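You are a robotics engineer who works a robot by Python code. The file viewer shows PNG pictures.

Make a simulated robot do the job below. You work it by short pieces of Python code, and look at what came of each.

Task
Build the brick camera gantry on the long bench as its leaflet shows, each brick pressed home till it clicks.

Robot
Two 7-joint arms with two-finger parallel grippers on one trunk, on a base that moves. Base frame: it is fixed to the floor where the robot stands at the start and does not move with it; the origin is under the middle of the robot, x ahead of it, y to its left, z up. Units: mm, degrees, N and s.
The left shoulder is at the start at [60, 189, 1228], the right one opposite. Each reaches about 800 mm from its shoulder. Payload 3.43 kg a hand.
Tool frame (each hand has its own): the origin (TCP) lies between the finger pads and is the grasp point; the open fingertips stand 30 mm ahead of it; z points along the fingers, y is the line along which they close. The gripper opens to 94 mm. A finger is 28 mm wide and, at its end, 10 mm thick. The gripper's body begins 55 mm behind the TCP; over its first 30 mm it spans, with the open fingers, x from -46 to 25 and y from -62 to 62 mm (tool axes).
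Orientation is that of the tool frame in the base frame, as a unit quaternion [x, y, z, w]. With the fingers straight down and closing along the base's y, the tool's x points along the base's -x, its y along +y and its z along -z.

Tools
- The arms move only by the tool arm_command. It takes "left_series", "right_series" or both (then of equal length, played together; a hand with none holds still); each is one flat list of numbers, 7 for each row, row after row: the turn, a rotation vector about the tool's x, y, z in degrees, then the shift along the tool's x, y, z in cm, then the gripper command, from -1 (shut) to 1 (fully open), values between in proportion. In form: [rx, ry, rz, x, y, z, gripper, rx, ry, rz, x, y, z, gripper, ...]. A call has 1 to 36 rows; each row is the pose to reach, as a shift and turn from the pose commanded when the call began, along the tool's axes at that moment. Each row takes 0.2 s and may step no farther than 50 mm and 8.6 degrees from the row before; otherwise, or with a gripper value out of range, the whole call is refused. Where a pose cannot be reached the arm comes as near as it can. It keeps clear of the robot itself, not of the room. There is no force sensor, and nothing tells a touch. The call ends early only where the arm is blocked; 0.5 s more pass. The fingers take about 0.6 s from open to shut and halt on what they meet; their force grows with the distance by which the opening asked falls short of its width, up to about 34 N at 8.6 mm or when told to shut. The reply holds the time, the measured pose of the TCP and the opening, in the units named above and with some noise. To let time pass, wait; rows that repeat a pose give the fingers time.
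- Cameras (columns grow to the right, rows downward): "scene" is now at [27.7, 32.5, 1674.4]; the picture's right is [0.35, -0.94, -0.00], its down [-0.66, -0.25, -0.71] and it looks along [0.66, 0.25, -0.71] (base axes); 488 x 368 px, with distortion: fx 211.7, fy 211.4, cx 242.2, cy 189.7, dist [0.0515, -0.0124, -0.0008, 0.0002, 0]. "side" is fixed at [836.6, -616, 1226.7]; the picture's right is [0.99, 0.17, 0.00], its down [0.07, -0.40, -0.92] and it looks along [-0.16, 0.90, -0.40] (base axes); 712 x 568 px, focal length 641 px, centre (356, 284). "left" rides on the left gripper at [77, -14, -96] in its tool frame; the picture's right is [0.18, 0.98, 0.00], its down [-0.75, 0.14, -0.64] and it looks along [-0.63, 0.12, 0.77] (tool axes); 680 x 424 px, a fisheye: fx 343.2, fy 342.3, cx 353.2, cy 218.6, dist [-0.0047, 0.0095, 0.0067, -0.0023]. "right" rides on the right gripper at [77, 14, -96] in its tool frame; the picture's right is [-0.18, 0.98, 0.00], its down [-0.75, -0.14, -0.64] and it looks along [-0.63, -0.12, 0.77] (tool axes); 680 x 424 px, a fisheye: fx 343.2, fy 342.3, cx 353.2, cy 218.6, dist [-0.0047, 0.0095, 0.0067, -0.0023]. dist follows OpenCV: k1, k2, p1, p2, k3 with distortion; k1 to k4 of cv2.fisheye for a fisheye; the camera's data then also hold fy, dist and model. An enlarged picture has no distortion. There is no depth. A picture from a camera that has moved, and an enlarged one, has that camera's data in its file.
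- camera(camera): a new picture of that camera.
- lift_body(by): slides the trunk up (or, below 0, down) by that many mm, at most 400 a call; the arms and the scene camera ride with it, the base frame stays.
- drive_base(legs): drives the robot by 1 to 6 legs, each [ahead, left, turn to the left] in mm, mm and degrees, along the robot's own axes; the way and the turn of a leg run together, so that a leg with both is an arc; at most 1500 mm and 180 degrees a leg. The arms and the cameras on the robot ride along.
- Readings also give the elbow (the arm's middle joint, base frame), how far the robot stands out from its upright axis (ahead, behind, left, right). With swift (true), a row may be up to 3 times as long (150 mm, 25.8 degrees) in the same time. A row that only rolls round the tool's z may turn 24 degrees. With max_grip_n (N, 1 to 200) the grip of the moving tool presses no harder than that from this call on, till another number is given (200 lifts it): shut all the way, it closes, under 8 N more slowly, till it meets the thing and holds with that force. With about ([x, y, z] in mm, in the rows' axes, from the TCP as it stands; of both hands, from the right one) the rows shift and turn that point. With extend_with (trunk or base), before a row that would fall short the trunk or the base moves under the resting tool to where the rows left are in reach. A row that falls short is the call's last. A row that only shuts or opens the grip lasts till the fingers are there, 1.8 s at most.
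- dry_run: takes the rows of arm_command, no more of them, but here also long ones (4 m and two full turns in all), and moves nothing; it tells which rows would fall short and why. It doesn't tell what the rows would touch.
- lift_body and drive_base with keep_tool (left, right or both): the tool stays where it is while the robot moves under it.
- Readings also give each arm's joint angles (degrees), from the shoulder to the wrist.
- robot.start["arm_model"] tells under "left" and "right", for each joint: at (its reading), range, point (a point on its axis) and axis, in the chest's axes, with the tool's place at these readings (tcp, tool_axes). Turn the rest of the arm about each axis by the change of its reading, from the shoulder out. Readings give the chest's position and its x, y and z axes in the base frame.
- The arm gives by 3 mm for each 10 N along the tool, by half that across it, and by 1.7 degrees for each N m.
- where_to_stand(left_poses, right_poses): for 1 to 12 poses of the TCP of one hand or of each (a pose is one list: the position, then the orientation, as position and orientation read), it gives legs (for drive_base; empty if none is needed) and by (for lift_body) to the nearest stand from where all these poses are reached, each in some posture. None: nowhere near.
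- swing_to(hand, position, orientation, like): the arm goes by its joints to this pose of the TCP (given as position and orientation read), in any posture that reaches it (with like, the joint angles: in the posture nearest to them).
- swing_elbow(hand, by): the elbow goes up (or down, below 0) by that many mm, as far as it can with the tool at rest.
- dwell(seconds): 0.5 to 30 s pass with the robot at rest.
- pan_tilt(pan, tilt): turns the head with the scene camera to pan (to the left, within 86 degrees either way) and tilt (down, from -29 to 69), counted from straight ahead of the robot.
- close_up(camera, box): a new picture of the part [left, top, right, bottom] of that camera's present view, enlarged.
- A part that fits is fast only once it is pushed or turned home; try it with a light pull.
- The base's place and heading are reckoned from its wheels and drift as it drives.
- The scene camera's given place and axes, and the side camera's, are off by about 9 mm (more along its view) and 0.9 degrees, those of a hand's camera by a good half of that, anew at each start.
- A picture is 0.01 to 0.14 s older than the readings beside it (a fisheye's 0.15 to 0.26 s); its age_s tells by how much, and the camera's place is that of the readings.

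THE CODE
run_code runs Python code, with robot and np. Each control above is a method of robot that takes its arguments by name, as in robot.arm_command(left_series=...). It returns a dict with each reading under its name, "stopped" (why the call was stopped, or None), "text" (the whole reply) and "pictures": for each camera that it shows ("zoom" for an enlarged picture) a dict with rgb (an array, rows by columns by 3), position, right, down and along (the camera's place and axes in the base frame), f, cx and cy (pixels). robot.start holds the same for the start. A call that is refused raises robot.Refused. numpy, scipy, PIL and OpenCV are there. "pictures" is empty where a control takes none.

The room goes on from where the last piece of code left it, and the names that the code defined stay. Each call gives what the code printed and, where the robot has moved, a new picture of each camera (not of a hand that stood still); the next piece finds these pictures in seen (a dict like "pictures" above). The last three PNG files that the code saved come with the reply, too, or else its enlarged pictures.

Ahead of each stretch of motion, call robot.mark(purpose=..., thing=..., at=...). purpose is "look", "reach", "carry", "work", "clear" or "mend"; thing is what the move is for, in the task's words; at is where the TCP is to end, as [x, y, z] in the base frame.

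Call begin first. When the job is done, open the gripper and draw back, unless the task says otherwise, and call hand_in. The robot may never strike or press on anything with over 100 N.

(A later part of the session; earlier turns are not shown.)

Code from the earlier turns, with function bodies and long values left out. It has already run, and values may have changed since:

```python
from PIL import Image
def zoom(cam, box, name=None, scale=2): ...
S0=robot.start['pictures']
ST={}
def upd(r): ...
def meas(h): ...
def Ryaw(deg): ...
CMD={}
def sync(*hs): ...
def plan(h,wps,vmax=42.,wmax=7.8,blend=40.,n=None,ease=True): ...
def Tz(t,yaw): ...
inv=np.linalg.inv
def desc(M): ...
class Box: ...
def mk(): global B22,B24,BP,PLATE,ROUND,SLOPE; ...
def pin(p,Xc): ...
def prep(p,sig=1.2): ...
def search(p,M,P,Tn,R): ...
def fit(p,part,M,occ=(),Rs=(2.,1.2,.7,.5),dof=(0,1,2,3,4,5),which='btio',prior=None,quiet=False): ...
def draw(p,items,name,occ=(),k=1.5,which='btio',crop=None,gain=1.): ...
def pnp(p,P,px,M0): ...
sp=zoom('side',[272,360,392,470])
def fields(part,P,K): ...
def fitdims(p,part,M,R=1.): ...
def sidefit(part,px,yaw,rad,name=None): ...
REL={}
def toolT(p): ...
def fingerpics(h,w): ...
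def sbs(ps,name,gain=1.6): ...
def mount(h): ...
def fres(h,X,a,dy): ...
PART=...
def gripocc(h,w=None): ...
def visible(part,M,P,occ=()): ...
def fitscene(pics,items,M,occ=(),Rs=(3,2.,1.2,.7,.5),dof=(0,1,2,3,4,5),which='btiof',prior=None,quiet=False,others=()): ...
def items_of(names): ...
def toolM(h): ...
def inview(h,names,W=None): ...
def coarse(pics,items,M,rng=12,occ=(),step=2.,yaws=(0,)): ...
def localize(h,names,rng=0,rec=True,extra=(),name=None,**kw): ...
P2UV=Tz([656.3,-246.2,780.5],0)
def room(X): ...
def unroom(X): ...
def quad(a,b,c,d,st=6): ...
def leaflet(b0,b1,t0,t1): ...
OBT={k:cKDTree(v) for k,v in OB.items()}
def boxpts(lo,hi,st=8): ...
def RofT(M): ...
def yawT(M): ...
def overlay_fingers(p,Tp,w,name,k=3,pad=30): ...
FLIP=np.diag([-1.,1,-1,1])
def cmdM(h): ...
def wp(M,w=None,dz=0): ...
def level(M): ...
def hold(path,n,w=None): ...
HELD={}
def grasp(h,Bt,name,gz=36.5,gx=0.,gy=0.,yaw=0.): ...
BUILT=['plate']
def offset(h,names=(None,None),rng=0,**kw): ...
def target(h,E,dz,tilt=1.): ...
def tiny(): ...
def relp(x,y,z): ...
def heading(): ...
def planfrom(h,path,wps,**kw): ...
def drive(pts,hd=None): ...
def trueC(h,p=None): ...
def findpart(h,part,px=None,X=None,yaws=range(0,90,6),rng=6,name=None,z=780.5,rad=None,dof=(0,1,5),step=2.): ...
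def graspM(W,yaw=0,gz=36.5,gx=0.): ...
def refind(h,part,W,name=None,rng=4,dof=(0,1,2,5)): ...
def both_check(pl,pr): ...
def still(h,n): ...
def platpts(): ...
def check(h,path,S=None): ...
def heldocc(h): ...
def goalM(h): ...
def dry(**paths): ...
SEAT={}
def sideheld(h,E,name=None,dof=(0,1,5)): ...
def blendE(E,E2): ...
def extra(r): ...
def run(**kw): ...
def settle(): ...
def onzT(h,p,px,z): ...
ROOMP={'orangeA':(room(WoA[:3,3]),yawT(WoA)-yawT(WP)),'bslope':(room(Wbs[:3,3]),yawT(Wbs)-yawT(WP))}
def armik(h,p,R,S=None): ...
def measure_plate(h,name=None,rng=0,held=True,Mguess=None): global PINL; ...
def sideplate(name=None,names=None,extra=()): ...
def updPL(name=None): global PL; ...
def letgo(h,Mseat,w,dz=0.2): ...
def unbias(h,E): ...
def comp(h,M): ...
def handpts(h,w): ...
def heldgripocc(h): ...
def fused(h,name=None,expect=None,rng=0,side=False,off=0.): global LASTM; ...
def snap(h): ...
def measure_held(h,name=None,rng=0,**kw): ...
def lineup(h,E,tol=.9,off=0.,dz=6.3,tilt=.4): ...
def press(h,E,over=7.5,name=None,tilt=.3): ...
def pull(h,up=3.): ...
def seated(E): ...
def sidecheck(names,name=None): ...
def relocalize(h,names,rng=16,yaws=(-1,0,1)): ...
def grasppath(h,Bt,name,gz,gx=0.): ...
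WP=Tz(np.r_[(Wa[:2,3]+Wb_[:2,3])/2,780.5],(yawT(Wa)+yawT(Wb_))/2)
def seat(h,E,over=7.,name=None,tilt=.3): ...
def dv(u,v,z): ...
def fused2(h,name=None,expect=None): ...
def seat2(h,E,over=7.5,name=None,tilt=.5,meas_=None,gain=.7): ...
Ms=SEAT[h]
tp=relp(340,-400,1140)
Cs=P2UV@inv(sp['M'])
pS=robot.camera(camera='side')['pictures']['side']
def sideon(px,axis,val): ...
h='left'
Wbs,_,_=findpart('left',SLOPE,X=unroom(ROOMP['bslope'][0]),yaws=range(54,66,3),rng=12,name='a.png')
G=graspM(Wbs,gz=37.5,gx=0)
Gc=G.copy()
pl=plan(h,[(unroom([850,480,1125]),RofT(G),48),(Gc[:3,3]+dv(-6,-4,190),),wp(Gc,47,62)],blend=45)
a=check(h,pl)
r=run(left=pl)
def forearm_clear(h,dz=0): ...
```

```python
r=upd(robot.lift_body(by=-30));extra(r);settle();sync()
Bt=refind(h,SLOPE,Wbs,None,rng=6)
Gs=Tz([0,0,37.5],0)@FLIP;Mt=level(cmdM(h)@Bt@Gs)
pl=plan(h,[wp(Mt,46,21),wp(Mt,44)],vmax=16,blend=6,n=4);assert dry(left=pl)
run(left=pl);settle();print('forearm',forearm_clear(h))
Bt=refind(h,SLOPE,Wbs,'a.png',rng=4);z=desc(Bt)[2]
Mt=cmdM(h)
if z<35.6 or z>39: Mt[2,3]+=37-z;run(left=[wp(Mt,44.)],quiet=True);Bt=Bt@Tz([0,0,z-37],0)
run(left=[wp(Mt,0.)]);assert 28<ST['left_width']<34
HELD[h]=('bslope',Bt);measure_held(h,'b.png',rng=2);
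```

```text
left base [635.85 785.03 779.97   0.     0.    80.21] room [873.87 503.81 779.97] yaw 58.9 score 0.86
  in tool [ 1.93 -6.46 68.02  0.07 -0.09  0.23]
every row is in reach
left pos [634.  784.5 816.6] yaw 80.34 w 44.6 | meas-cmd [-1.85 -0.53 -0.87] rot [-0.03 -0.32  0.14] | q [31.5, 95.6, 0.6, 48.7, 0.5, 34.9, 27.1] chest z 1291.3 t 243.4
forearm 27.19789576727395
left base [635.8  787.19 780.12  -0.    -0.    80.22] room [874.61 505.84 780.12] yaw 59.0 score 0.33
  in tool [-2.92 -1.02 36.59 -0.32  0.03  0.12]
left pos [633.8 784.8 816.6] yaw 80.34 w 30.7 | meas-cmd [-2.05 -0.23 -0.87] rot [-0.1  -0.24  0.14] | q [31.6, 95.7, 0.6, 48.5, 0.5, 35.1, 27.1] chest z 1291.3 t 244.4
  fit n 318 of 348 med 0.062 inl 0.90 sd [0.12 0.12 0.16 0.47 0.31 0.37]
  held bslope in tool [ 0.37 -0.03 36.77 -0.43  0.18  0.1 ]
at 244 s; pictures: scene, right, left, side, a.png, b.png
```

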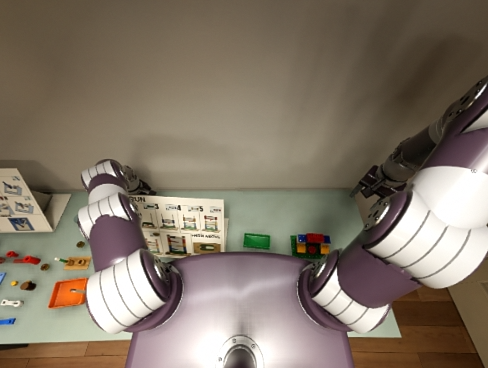

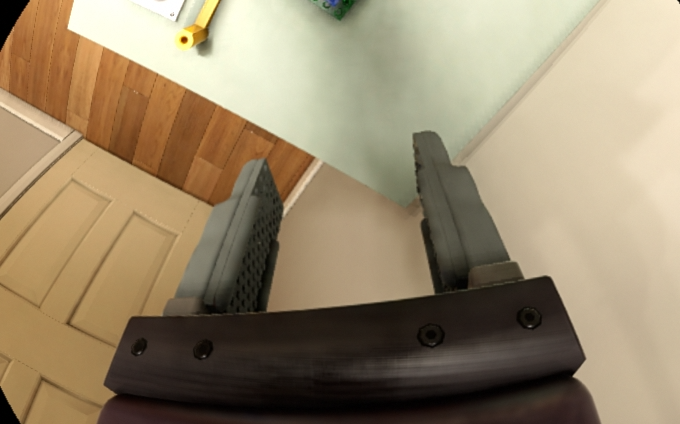

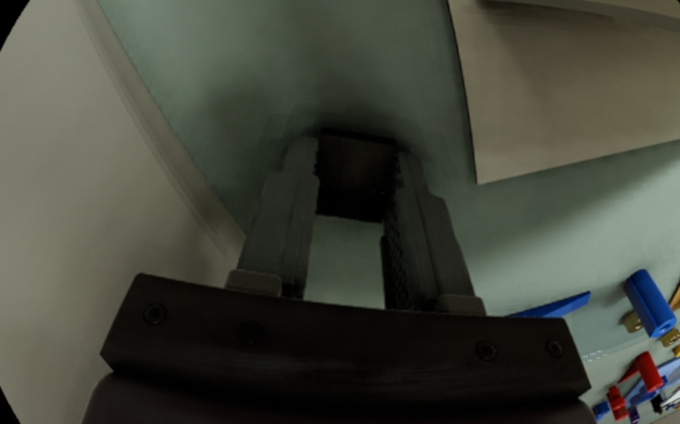

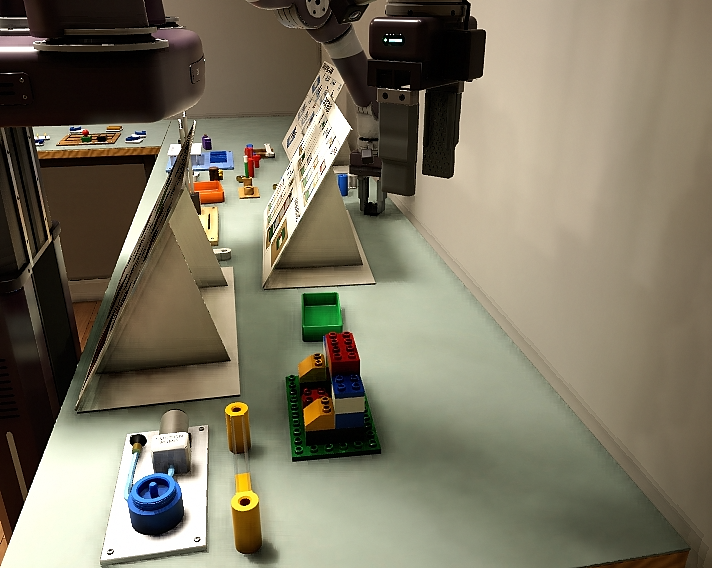

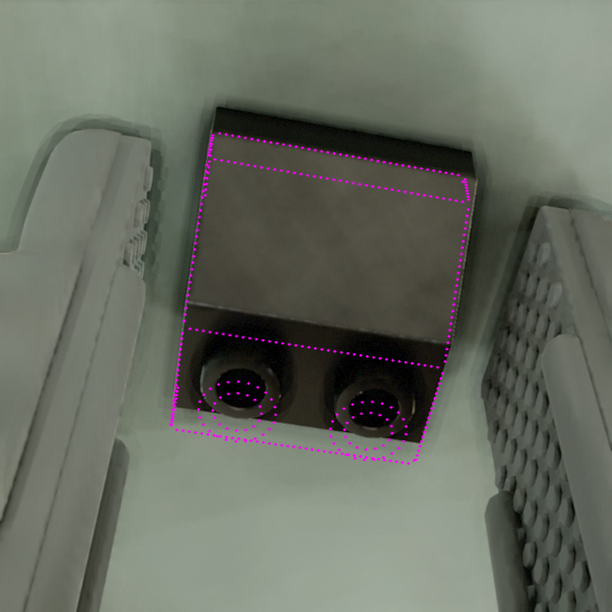

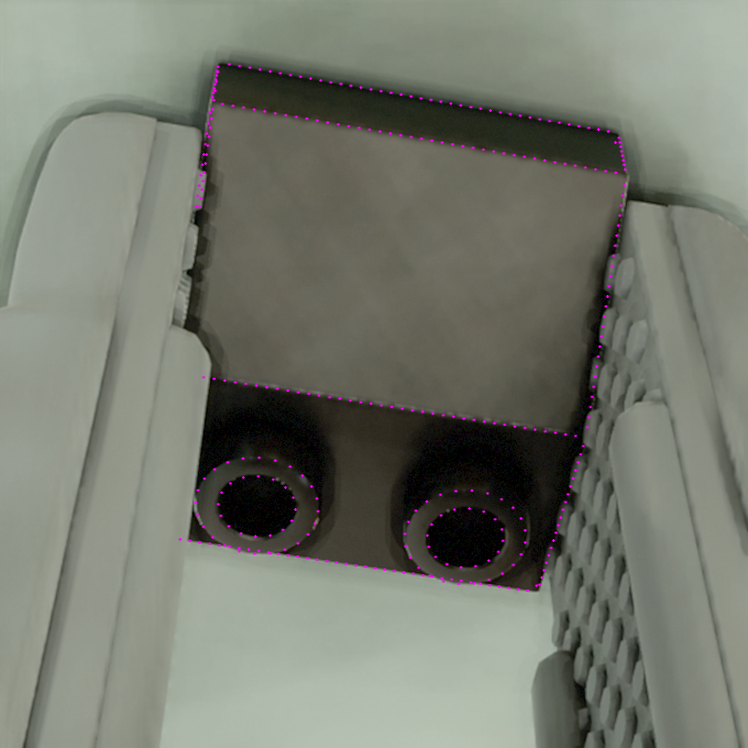

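```python
p0=room(CMD[h][0])
pl=plan(h,[(unroom([p0[0]-10,p0[1]-6,p0[2]+70]),),(unroom([858,420,925]),),(unroom([845,80,960]),),(unroom([690,-105,965]),Ryaw(yawT(WP)-2))],blend=45)
a=check(h,pl[2:]);c=both_check(pl,still('right',1));assert dry(left=pl) and min(a,c)>12
robot.mark(purpose='carry',thing='black slope brick',at=list(goalM(h)[:3,3]))
r=run(left=pl)
r=drive([(374,-85)],hd=0);STAND=7;extra(r);settle();sync()
E=fused(h,None,rng=9);tiny()
```

```text
own chest plate 60
left 20 rows; clearance {'gantry': 80, 'disc': 30, 'wall': 15} reach 537/594
hand-hand 108
every row is in reach
left pos [684.6 150.1 965.7] yaw 19.58 w 30.7 | meas-cmd [-0.64 -0.88  0.7 ] rot [ 0.25 -0.07  0.33] | q [-55.5, 53.6, 15.8, 88.3, -0.7, 22.3, 54.3] chest z 1291.7 t 249.8
legs [[-11.5, -137.8, 0.1]]
stopped None robot [376.81 -88.82   0.  ] heading 0.14080460250172777 t 251.7
  offset [ 2.39 -1.49 58.99  0.37  0.15  0.34] raw z 58.99 | in tool [ 0.45 -0.12 36.65 -0.33  0.04  0.07] inl 0.91 0.86
at 252 s; pictures: scene, right, left, side, z.png
```

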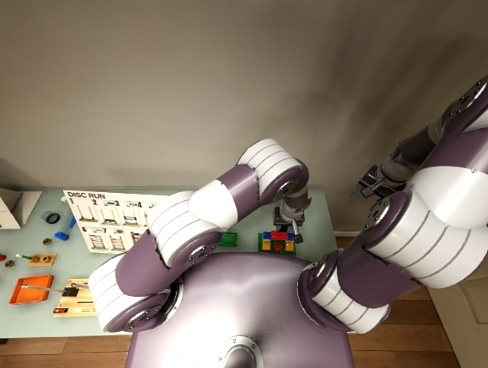

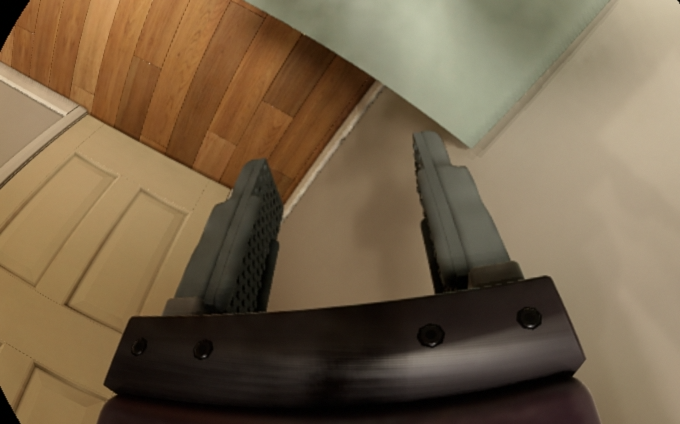

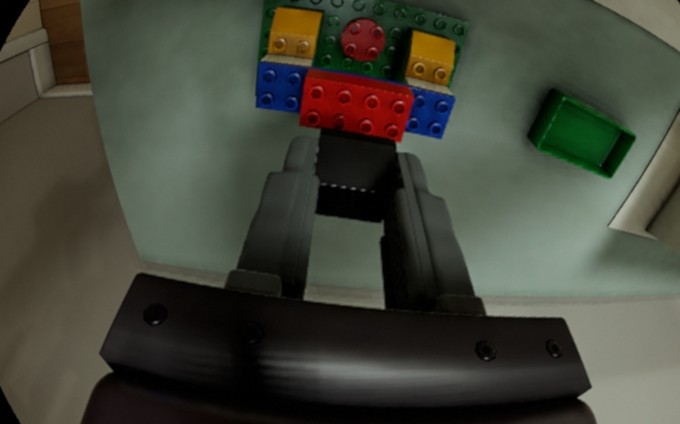

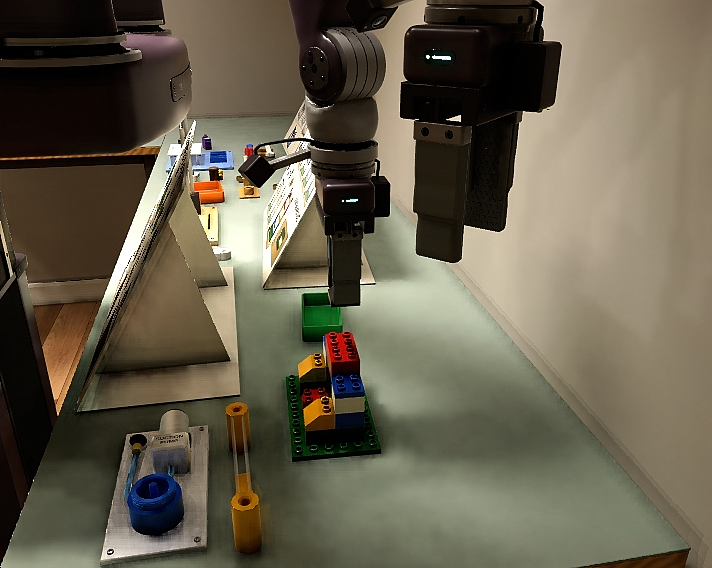

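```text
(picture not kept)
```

```python
pl=plan(h,[wp(target(h,E,7.8,.3))],vmax=25,n=5);assert dry(left=pl);run(left=pl);settle()
E=fused(h,None,expect=7.8);d=desc(E)
if np.hypot(d[0],d[1])>.9 or d[2]>8.5:
    run(left=plan(h,[wp(target(h,Tz([-.15*d[0],-.15*d[1],0],0)@E,6.,.3))],n=2),quiet=True);settle();E=fused(h,expect=6.)
d=desc(E);assert np.hypot(d[0],d[1])<1.5
robot.mark(purpose='work',thing='black slope brick',at=list(goalM(h)[:3,3]))
Ms=target(h,Tz([-.25*d[0],-.25*d[1],0],0)@E,0,.2);assert dry(left=[wp(Ms,0,z) for z in(5,2,-10)])
run(left=[wp(Ms,0,z) for z in(4.6,3.0)],quiet=True);settle();E=fused(h,'a.png',expect=3.8);d=desc(E)
if d[2]<3.85 or np.hypot(d[0],d[1])<.4:
    SEAT[h]=Ms;run(left=[wp(Ms,0,z) for z in(0,-3.7,-7.2)]);settle();E=fused(h,'a.png',expect=0)
    if seated(E): E,d=pull(h)
```

```text
every row is in reach
left pos [724.6  13.9 915.2] yaw 18.87 w 30.7 | meas-cmd [ 1.81  1.02 -0.11] rot [ 0.13 -0.15 -0.02] | q [-55.4, 61.2, 17.1, 83.1, -0.1, 18.5, 52.8] chest z 1291.7 t 253.6
  offset [ 0.11 -0.05  8.52  0.52  0.33 -0.  ] raw z 8.52 | in tool [ 0.58 -0.13 36.47 -0.36  0.14 -0.1 ] inl 0.89 0.87
  offset [ 0.87 -0.93  6.14  0.26  0.04 -0.01] raw z 6.14 | in tool [ 0.57 -0.15 36.49 -0.37  0.13 -0.08] inl 0.88 0.87
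every row is in reach
  offset [0.11 0.03 3.22 0.26 0.01 0.15] raw z 3.22 | in tool [ 0.6  -0.15 36.45 -0.36  0.11 -0.08] inl 0.89 0.86
left pos [722.5  14.4 906.8] yaw 18.64 w 30.7 | meas-cmd [0.76 0.96 7.35] rot [-0.16 -0.05 -0.26] | q [-55.3, 62.7, 17.3, 81.9, 0.6, 17.7, 51.9] chest z 1292.4 t 257.8
  offset [ 0.61  0.09 -0.6   0.11  0.19  0.17] raw z -0.60 | in tool [ 0.21 -0.1  36.9  -0.33  0.13 -0.18] inl 0.89 0.86
  side: plate moved [ 0.92  1.27  0.16 -0.02  0.09 -2.29] inl 0.82
  offset [ 0.59  0.11 -0.62  0.09  0.15  0.15] raw z -0.62 | in tool [ 0.19 -0.11 36.93 -0.32  0.13 -0.19] inl 0.88 0.85
  side: plate moved [ 1.21  1.46  2.91  0.09 -0.12 -2.21] inl 0.80
  plate rose [ 0.28  0.2   2.76  0.12 -0.21  0.07]
at 260 s; pictures: scene, left, side, a.png
```

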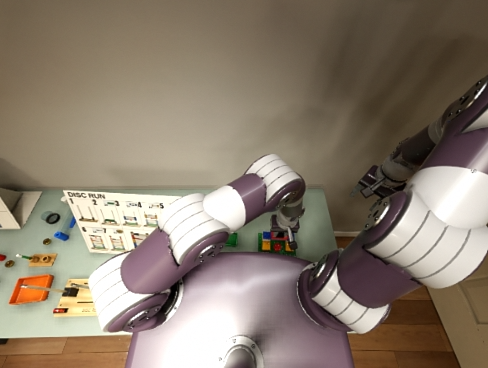

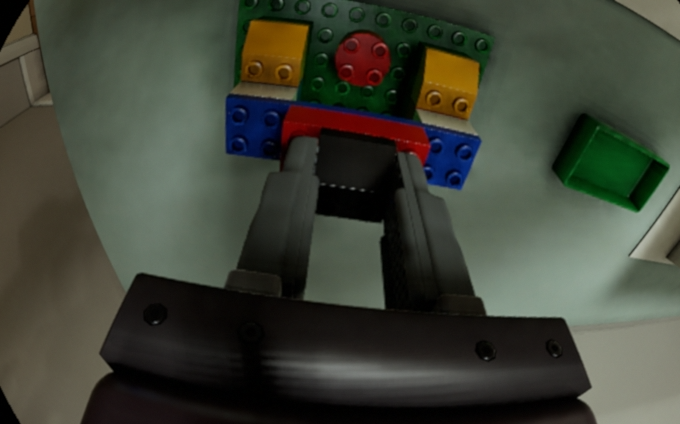

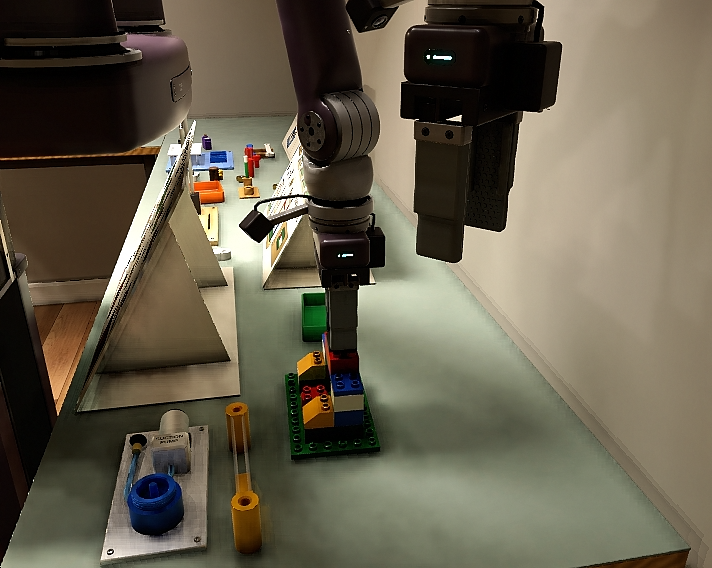

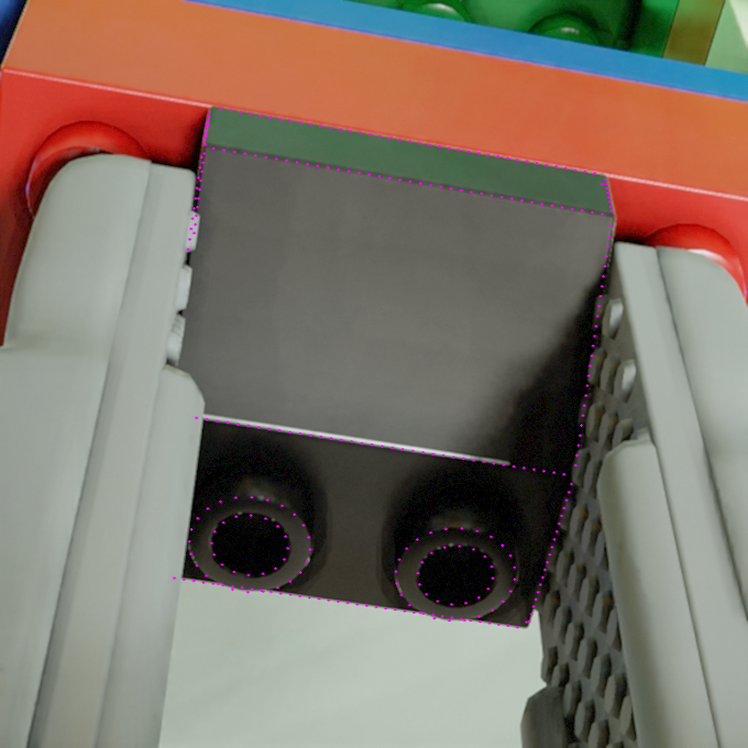

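```python
Ms=SEAT[h];pl=letgo(h,Ms,50,dz=.3);tp=unroom([740,-130,1085])
pl=planfrom(h,pl,[wp(Ms,56,50),(tp,Ryaw(yawT(WP)),94)],blend=40)
a=check(h,pl);c=both_check(pl,still('right',1));assert dry(left=pl) and min(a,c)>15
robot.mark(purpose='clear',thing='brick camera gantry',at=list(tp))
r=run(left=pl);settle();updPL();sidecheck(BUILT[1:],'a.png')
M,pics=measure_plate(h,None,rng=6,held=False)
for n in BUILT[1:]:
    try:
        Mo,m=fitscene(pics,[(PART[n],np.eye(4))],M@REL[n],gripocc(h)+[(PART[k],M@REL[k]) for k in BUILT if k!=n],Rs=(1.2,.8,.5),dof=(0,1,5),quiet=True)
        print(n,desc(inv(M@REL[n])@Mo)[[0,1,5]],'inl %.2f'%m['inl'])
    except Exception as e: print(n,'hidden')
Image.fromarray(np.clip(255*(pics[2]['rgb'][::-1,::-1]/255.)**(1/1.4),0,255).astype(np.uint8)).save('b.png')
now=robot.camera(camera='side')['pictures']['side']['rgb'];Image.fromarray(np.hstack([S0['side']['rgb'],now])).save('c.png')
```

```text
own chest plate 59
left 10 rows; clearance {'gantry': 82, 'posts': 116} reach 456/594
hand-hand 114
every row is in reach
left pos [ 741.8  145.2 1084.8] yaw 21.09 w 91.5 | meas-cmd [ 0.9  -0.61 -0.2 ] rot [ 0.11  0.02 -0.17] | q [-37.5, 30.7, 16.1, 104.6, -0.2, 28.4, 37.2] chest z 1292.3 t 262.3
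  side: plate moved [ 0.98  0.34  0.19 -0.04  0.08 -2.34] inl 0.86
  side: plate moved [ 0.98  0.35  0.17 -0.04  0.09 -2.35] inl 0.86
   round height error 0.08 inl 0.83
   blackB height error 0.27 inl 0.91
   blackA height error 0.20 inl 0.69
   red22 height error 0.27 inl 0.91
   blue height error 0.22 inl 0.82
   orangeA height error 0.16 inl 0.76
   orangeB height error -0.01 inl 0.74
   whiteB height error 0.26 inl 0.93
   whiteA height error -0.04 inl 0.94
   bp height error 0.04 inl 0.91
   red24 height error 0.08 inl 0.93
   bslope height error 0.12 inl 0.89
  fit n 3996 of 4068 med 0.118 inl 0.76 sd [0.06 0.07 0.23 0.06 0.05 0.03]
  fit n 3996 of 4068 med 0.118 inl 0.76 sd [0.06 0.07 0.23 0.06 0.05 0.03]
  plate in base [708.38   8.68 780.98  -0.01  -0.17  18.7 ]
round [ 0.08 -0.01  0.3 ] inl 0.77
blackB hidden
blackA [0.04 0.18 0.28] inl 0.95
red22 [ 0.01  0.07 -0.21] inl 1.00
blue hidden
orangeA [ 0.32  0.06 -0.18] inl 0.83
orangeB [-0.01 -0.07 -0.59] inl 0.79
whiteB [ 0.01  0.01 -0.25] inl 1.00
code23:54: RuntimeWarning: Mean of empty slice.
  return M,dict(info=info,inl=(abs(res[gd])<.25).mean(),score=((abs(res)<.25)*w).mean())
numpy/_core/_methods.py:144: RuntimeWarning: invalid value encountered in scalar divide
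  ret = ret.dtype.type(ret / rcount)
whiteA [ -0.1  153.67   0.23] inl nan
bp [-0.01  0.04  0.03] inl 0.85
red24 [ 0.03  0.04 -0.11] inl 0.85
bslope [ 0.31  0.03 -0.05] inl 0.88
at 263 s; pictures: scene, left, side, a.png, b.png, c.png
```

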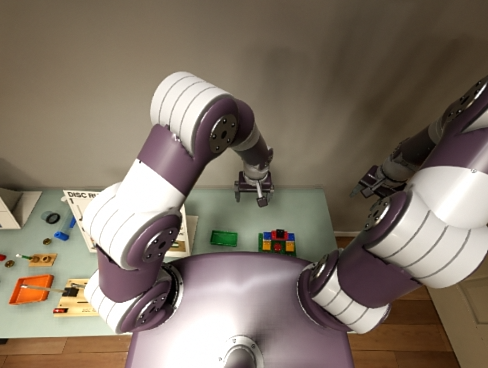

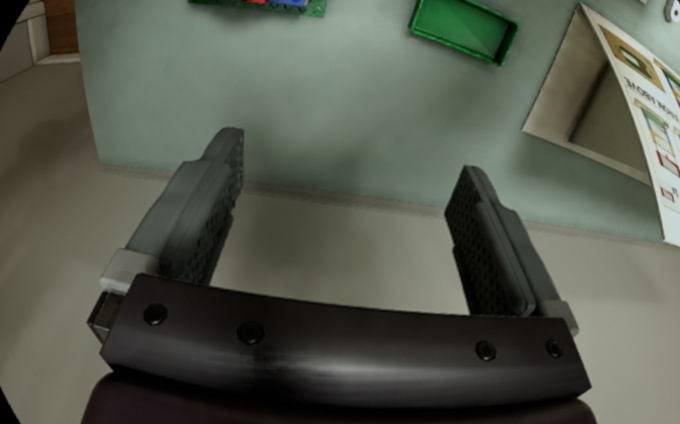

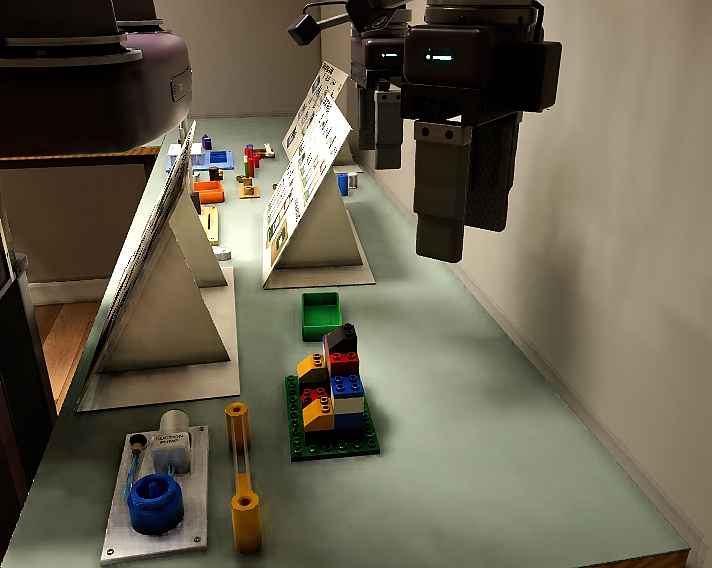

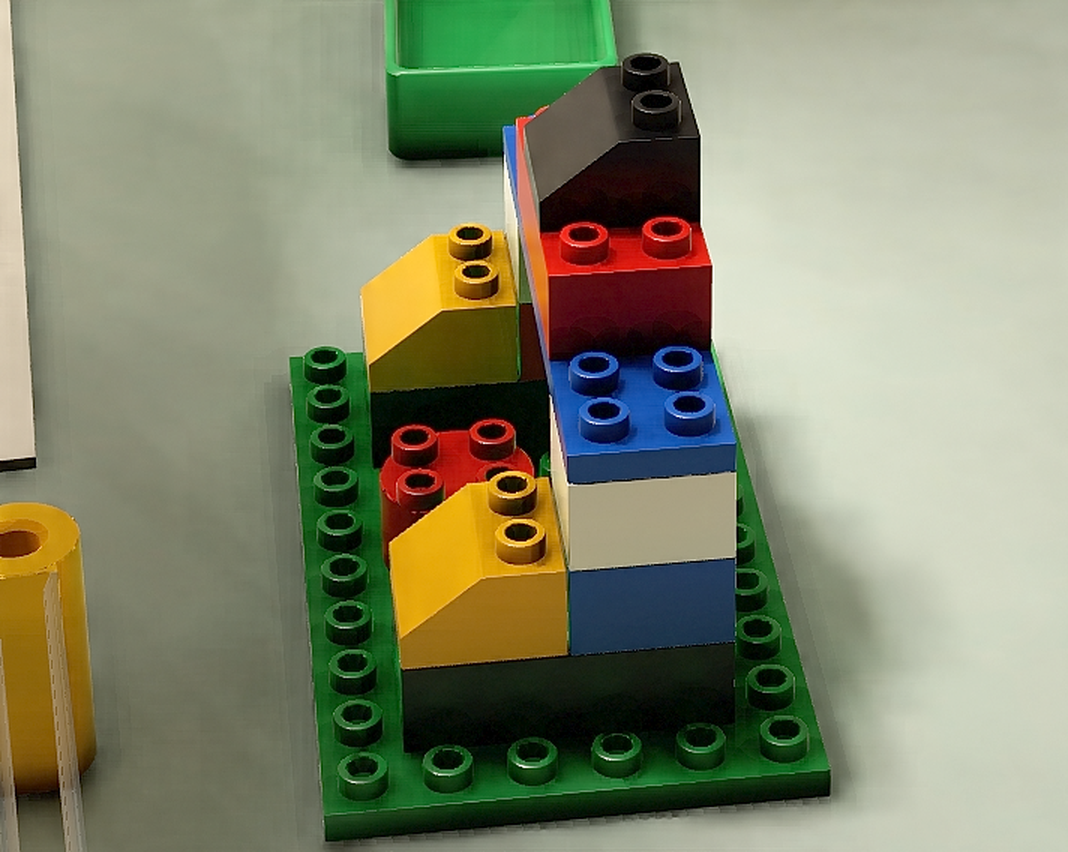

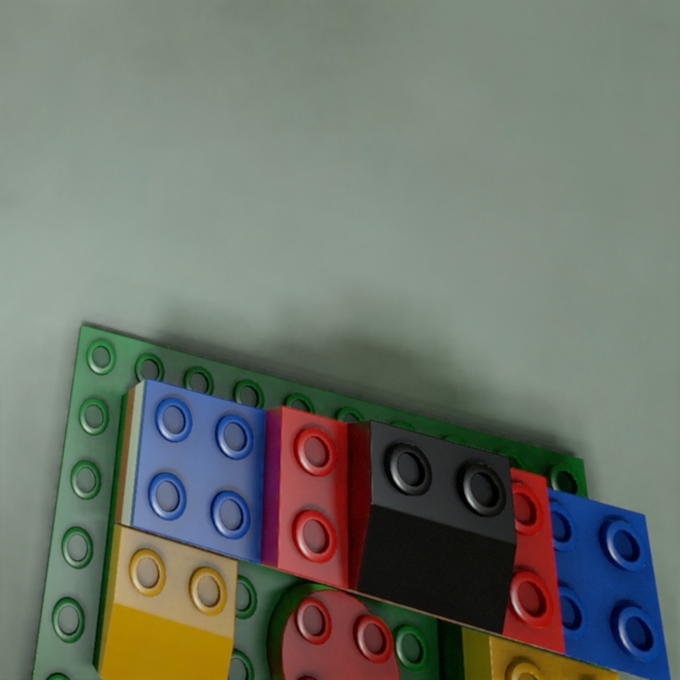

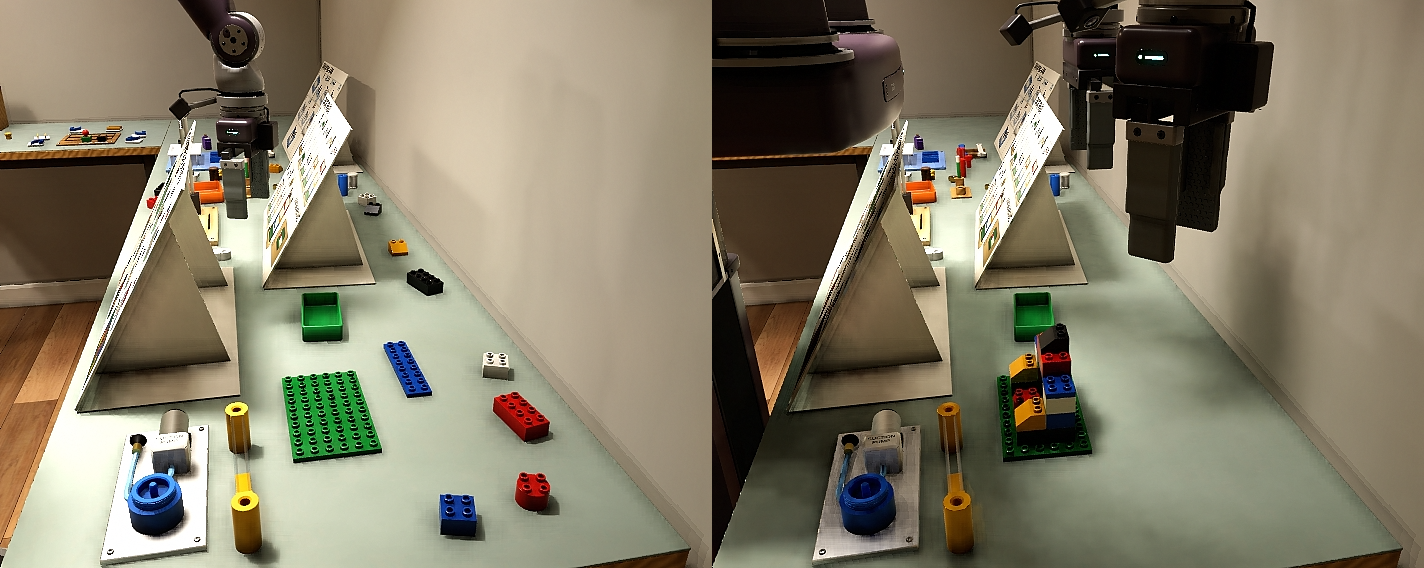

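Request:
hand_in()

```text
Handed in.
```

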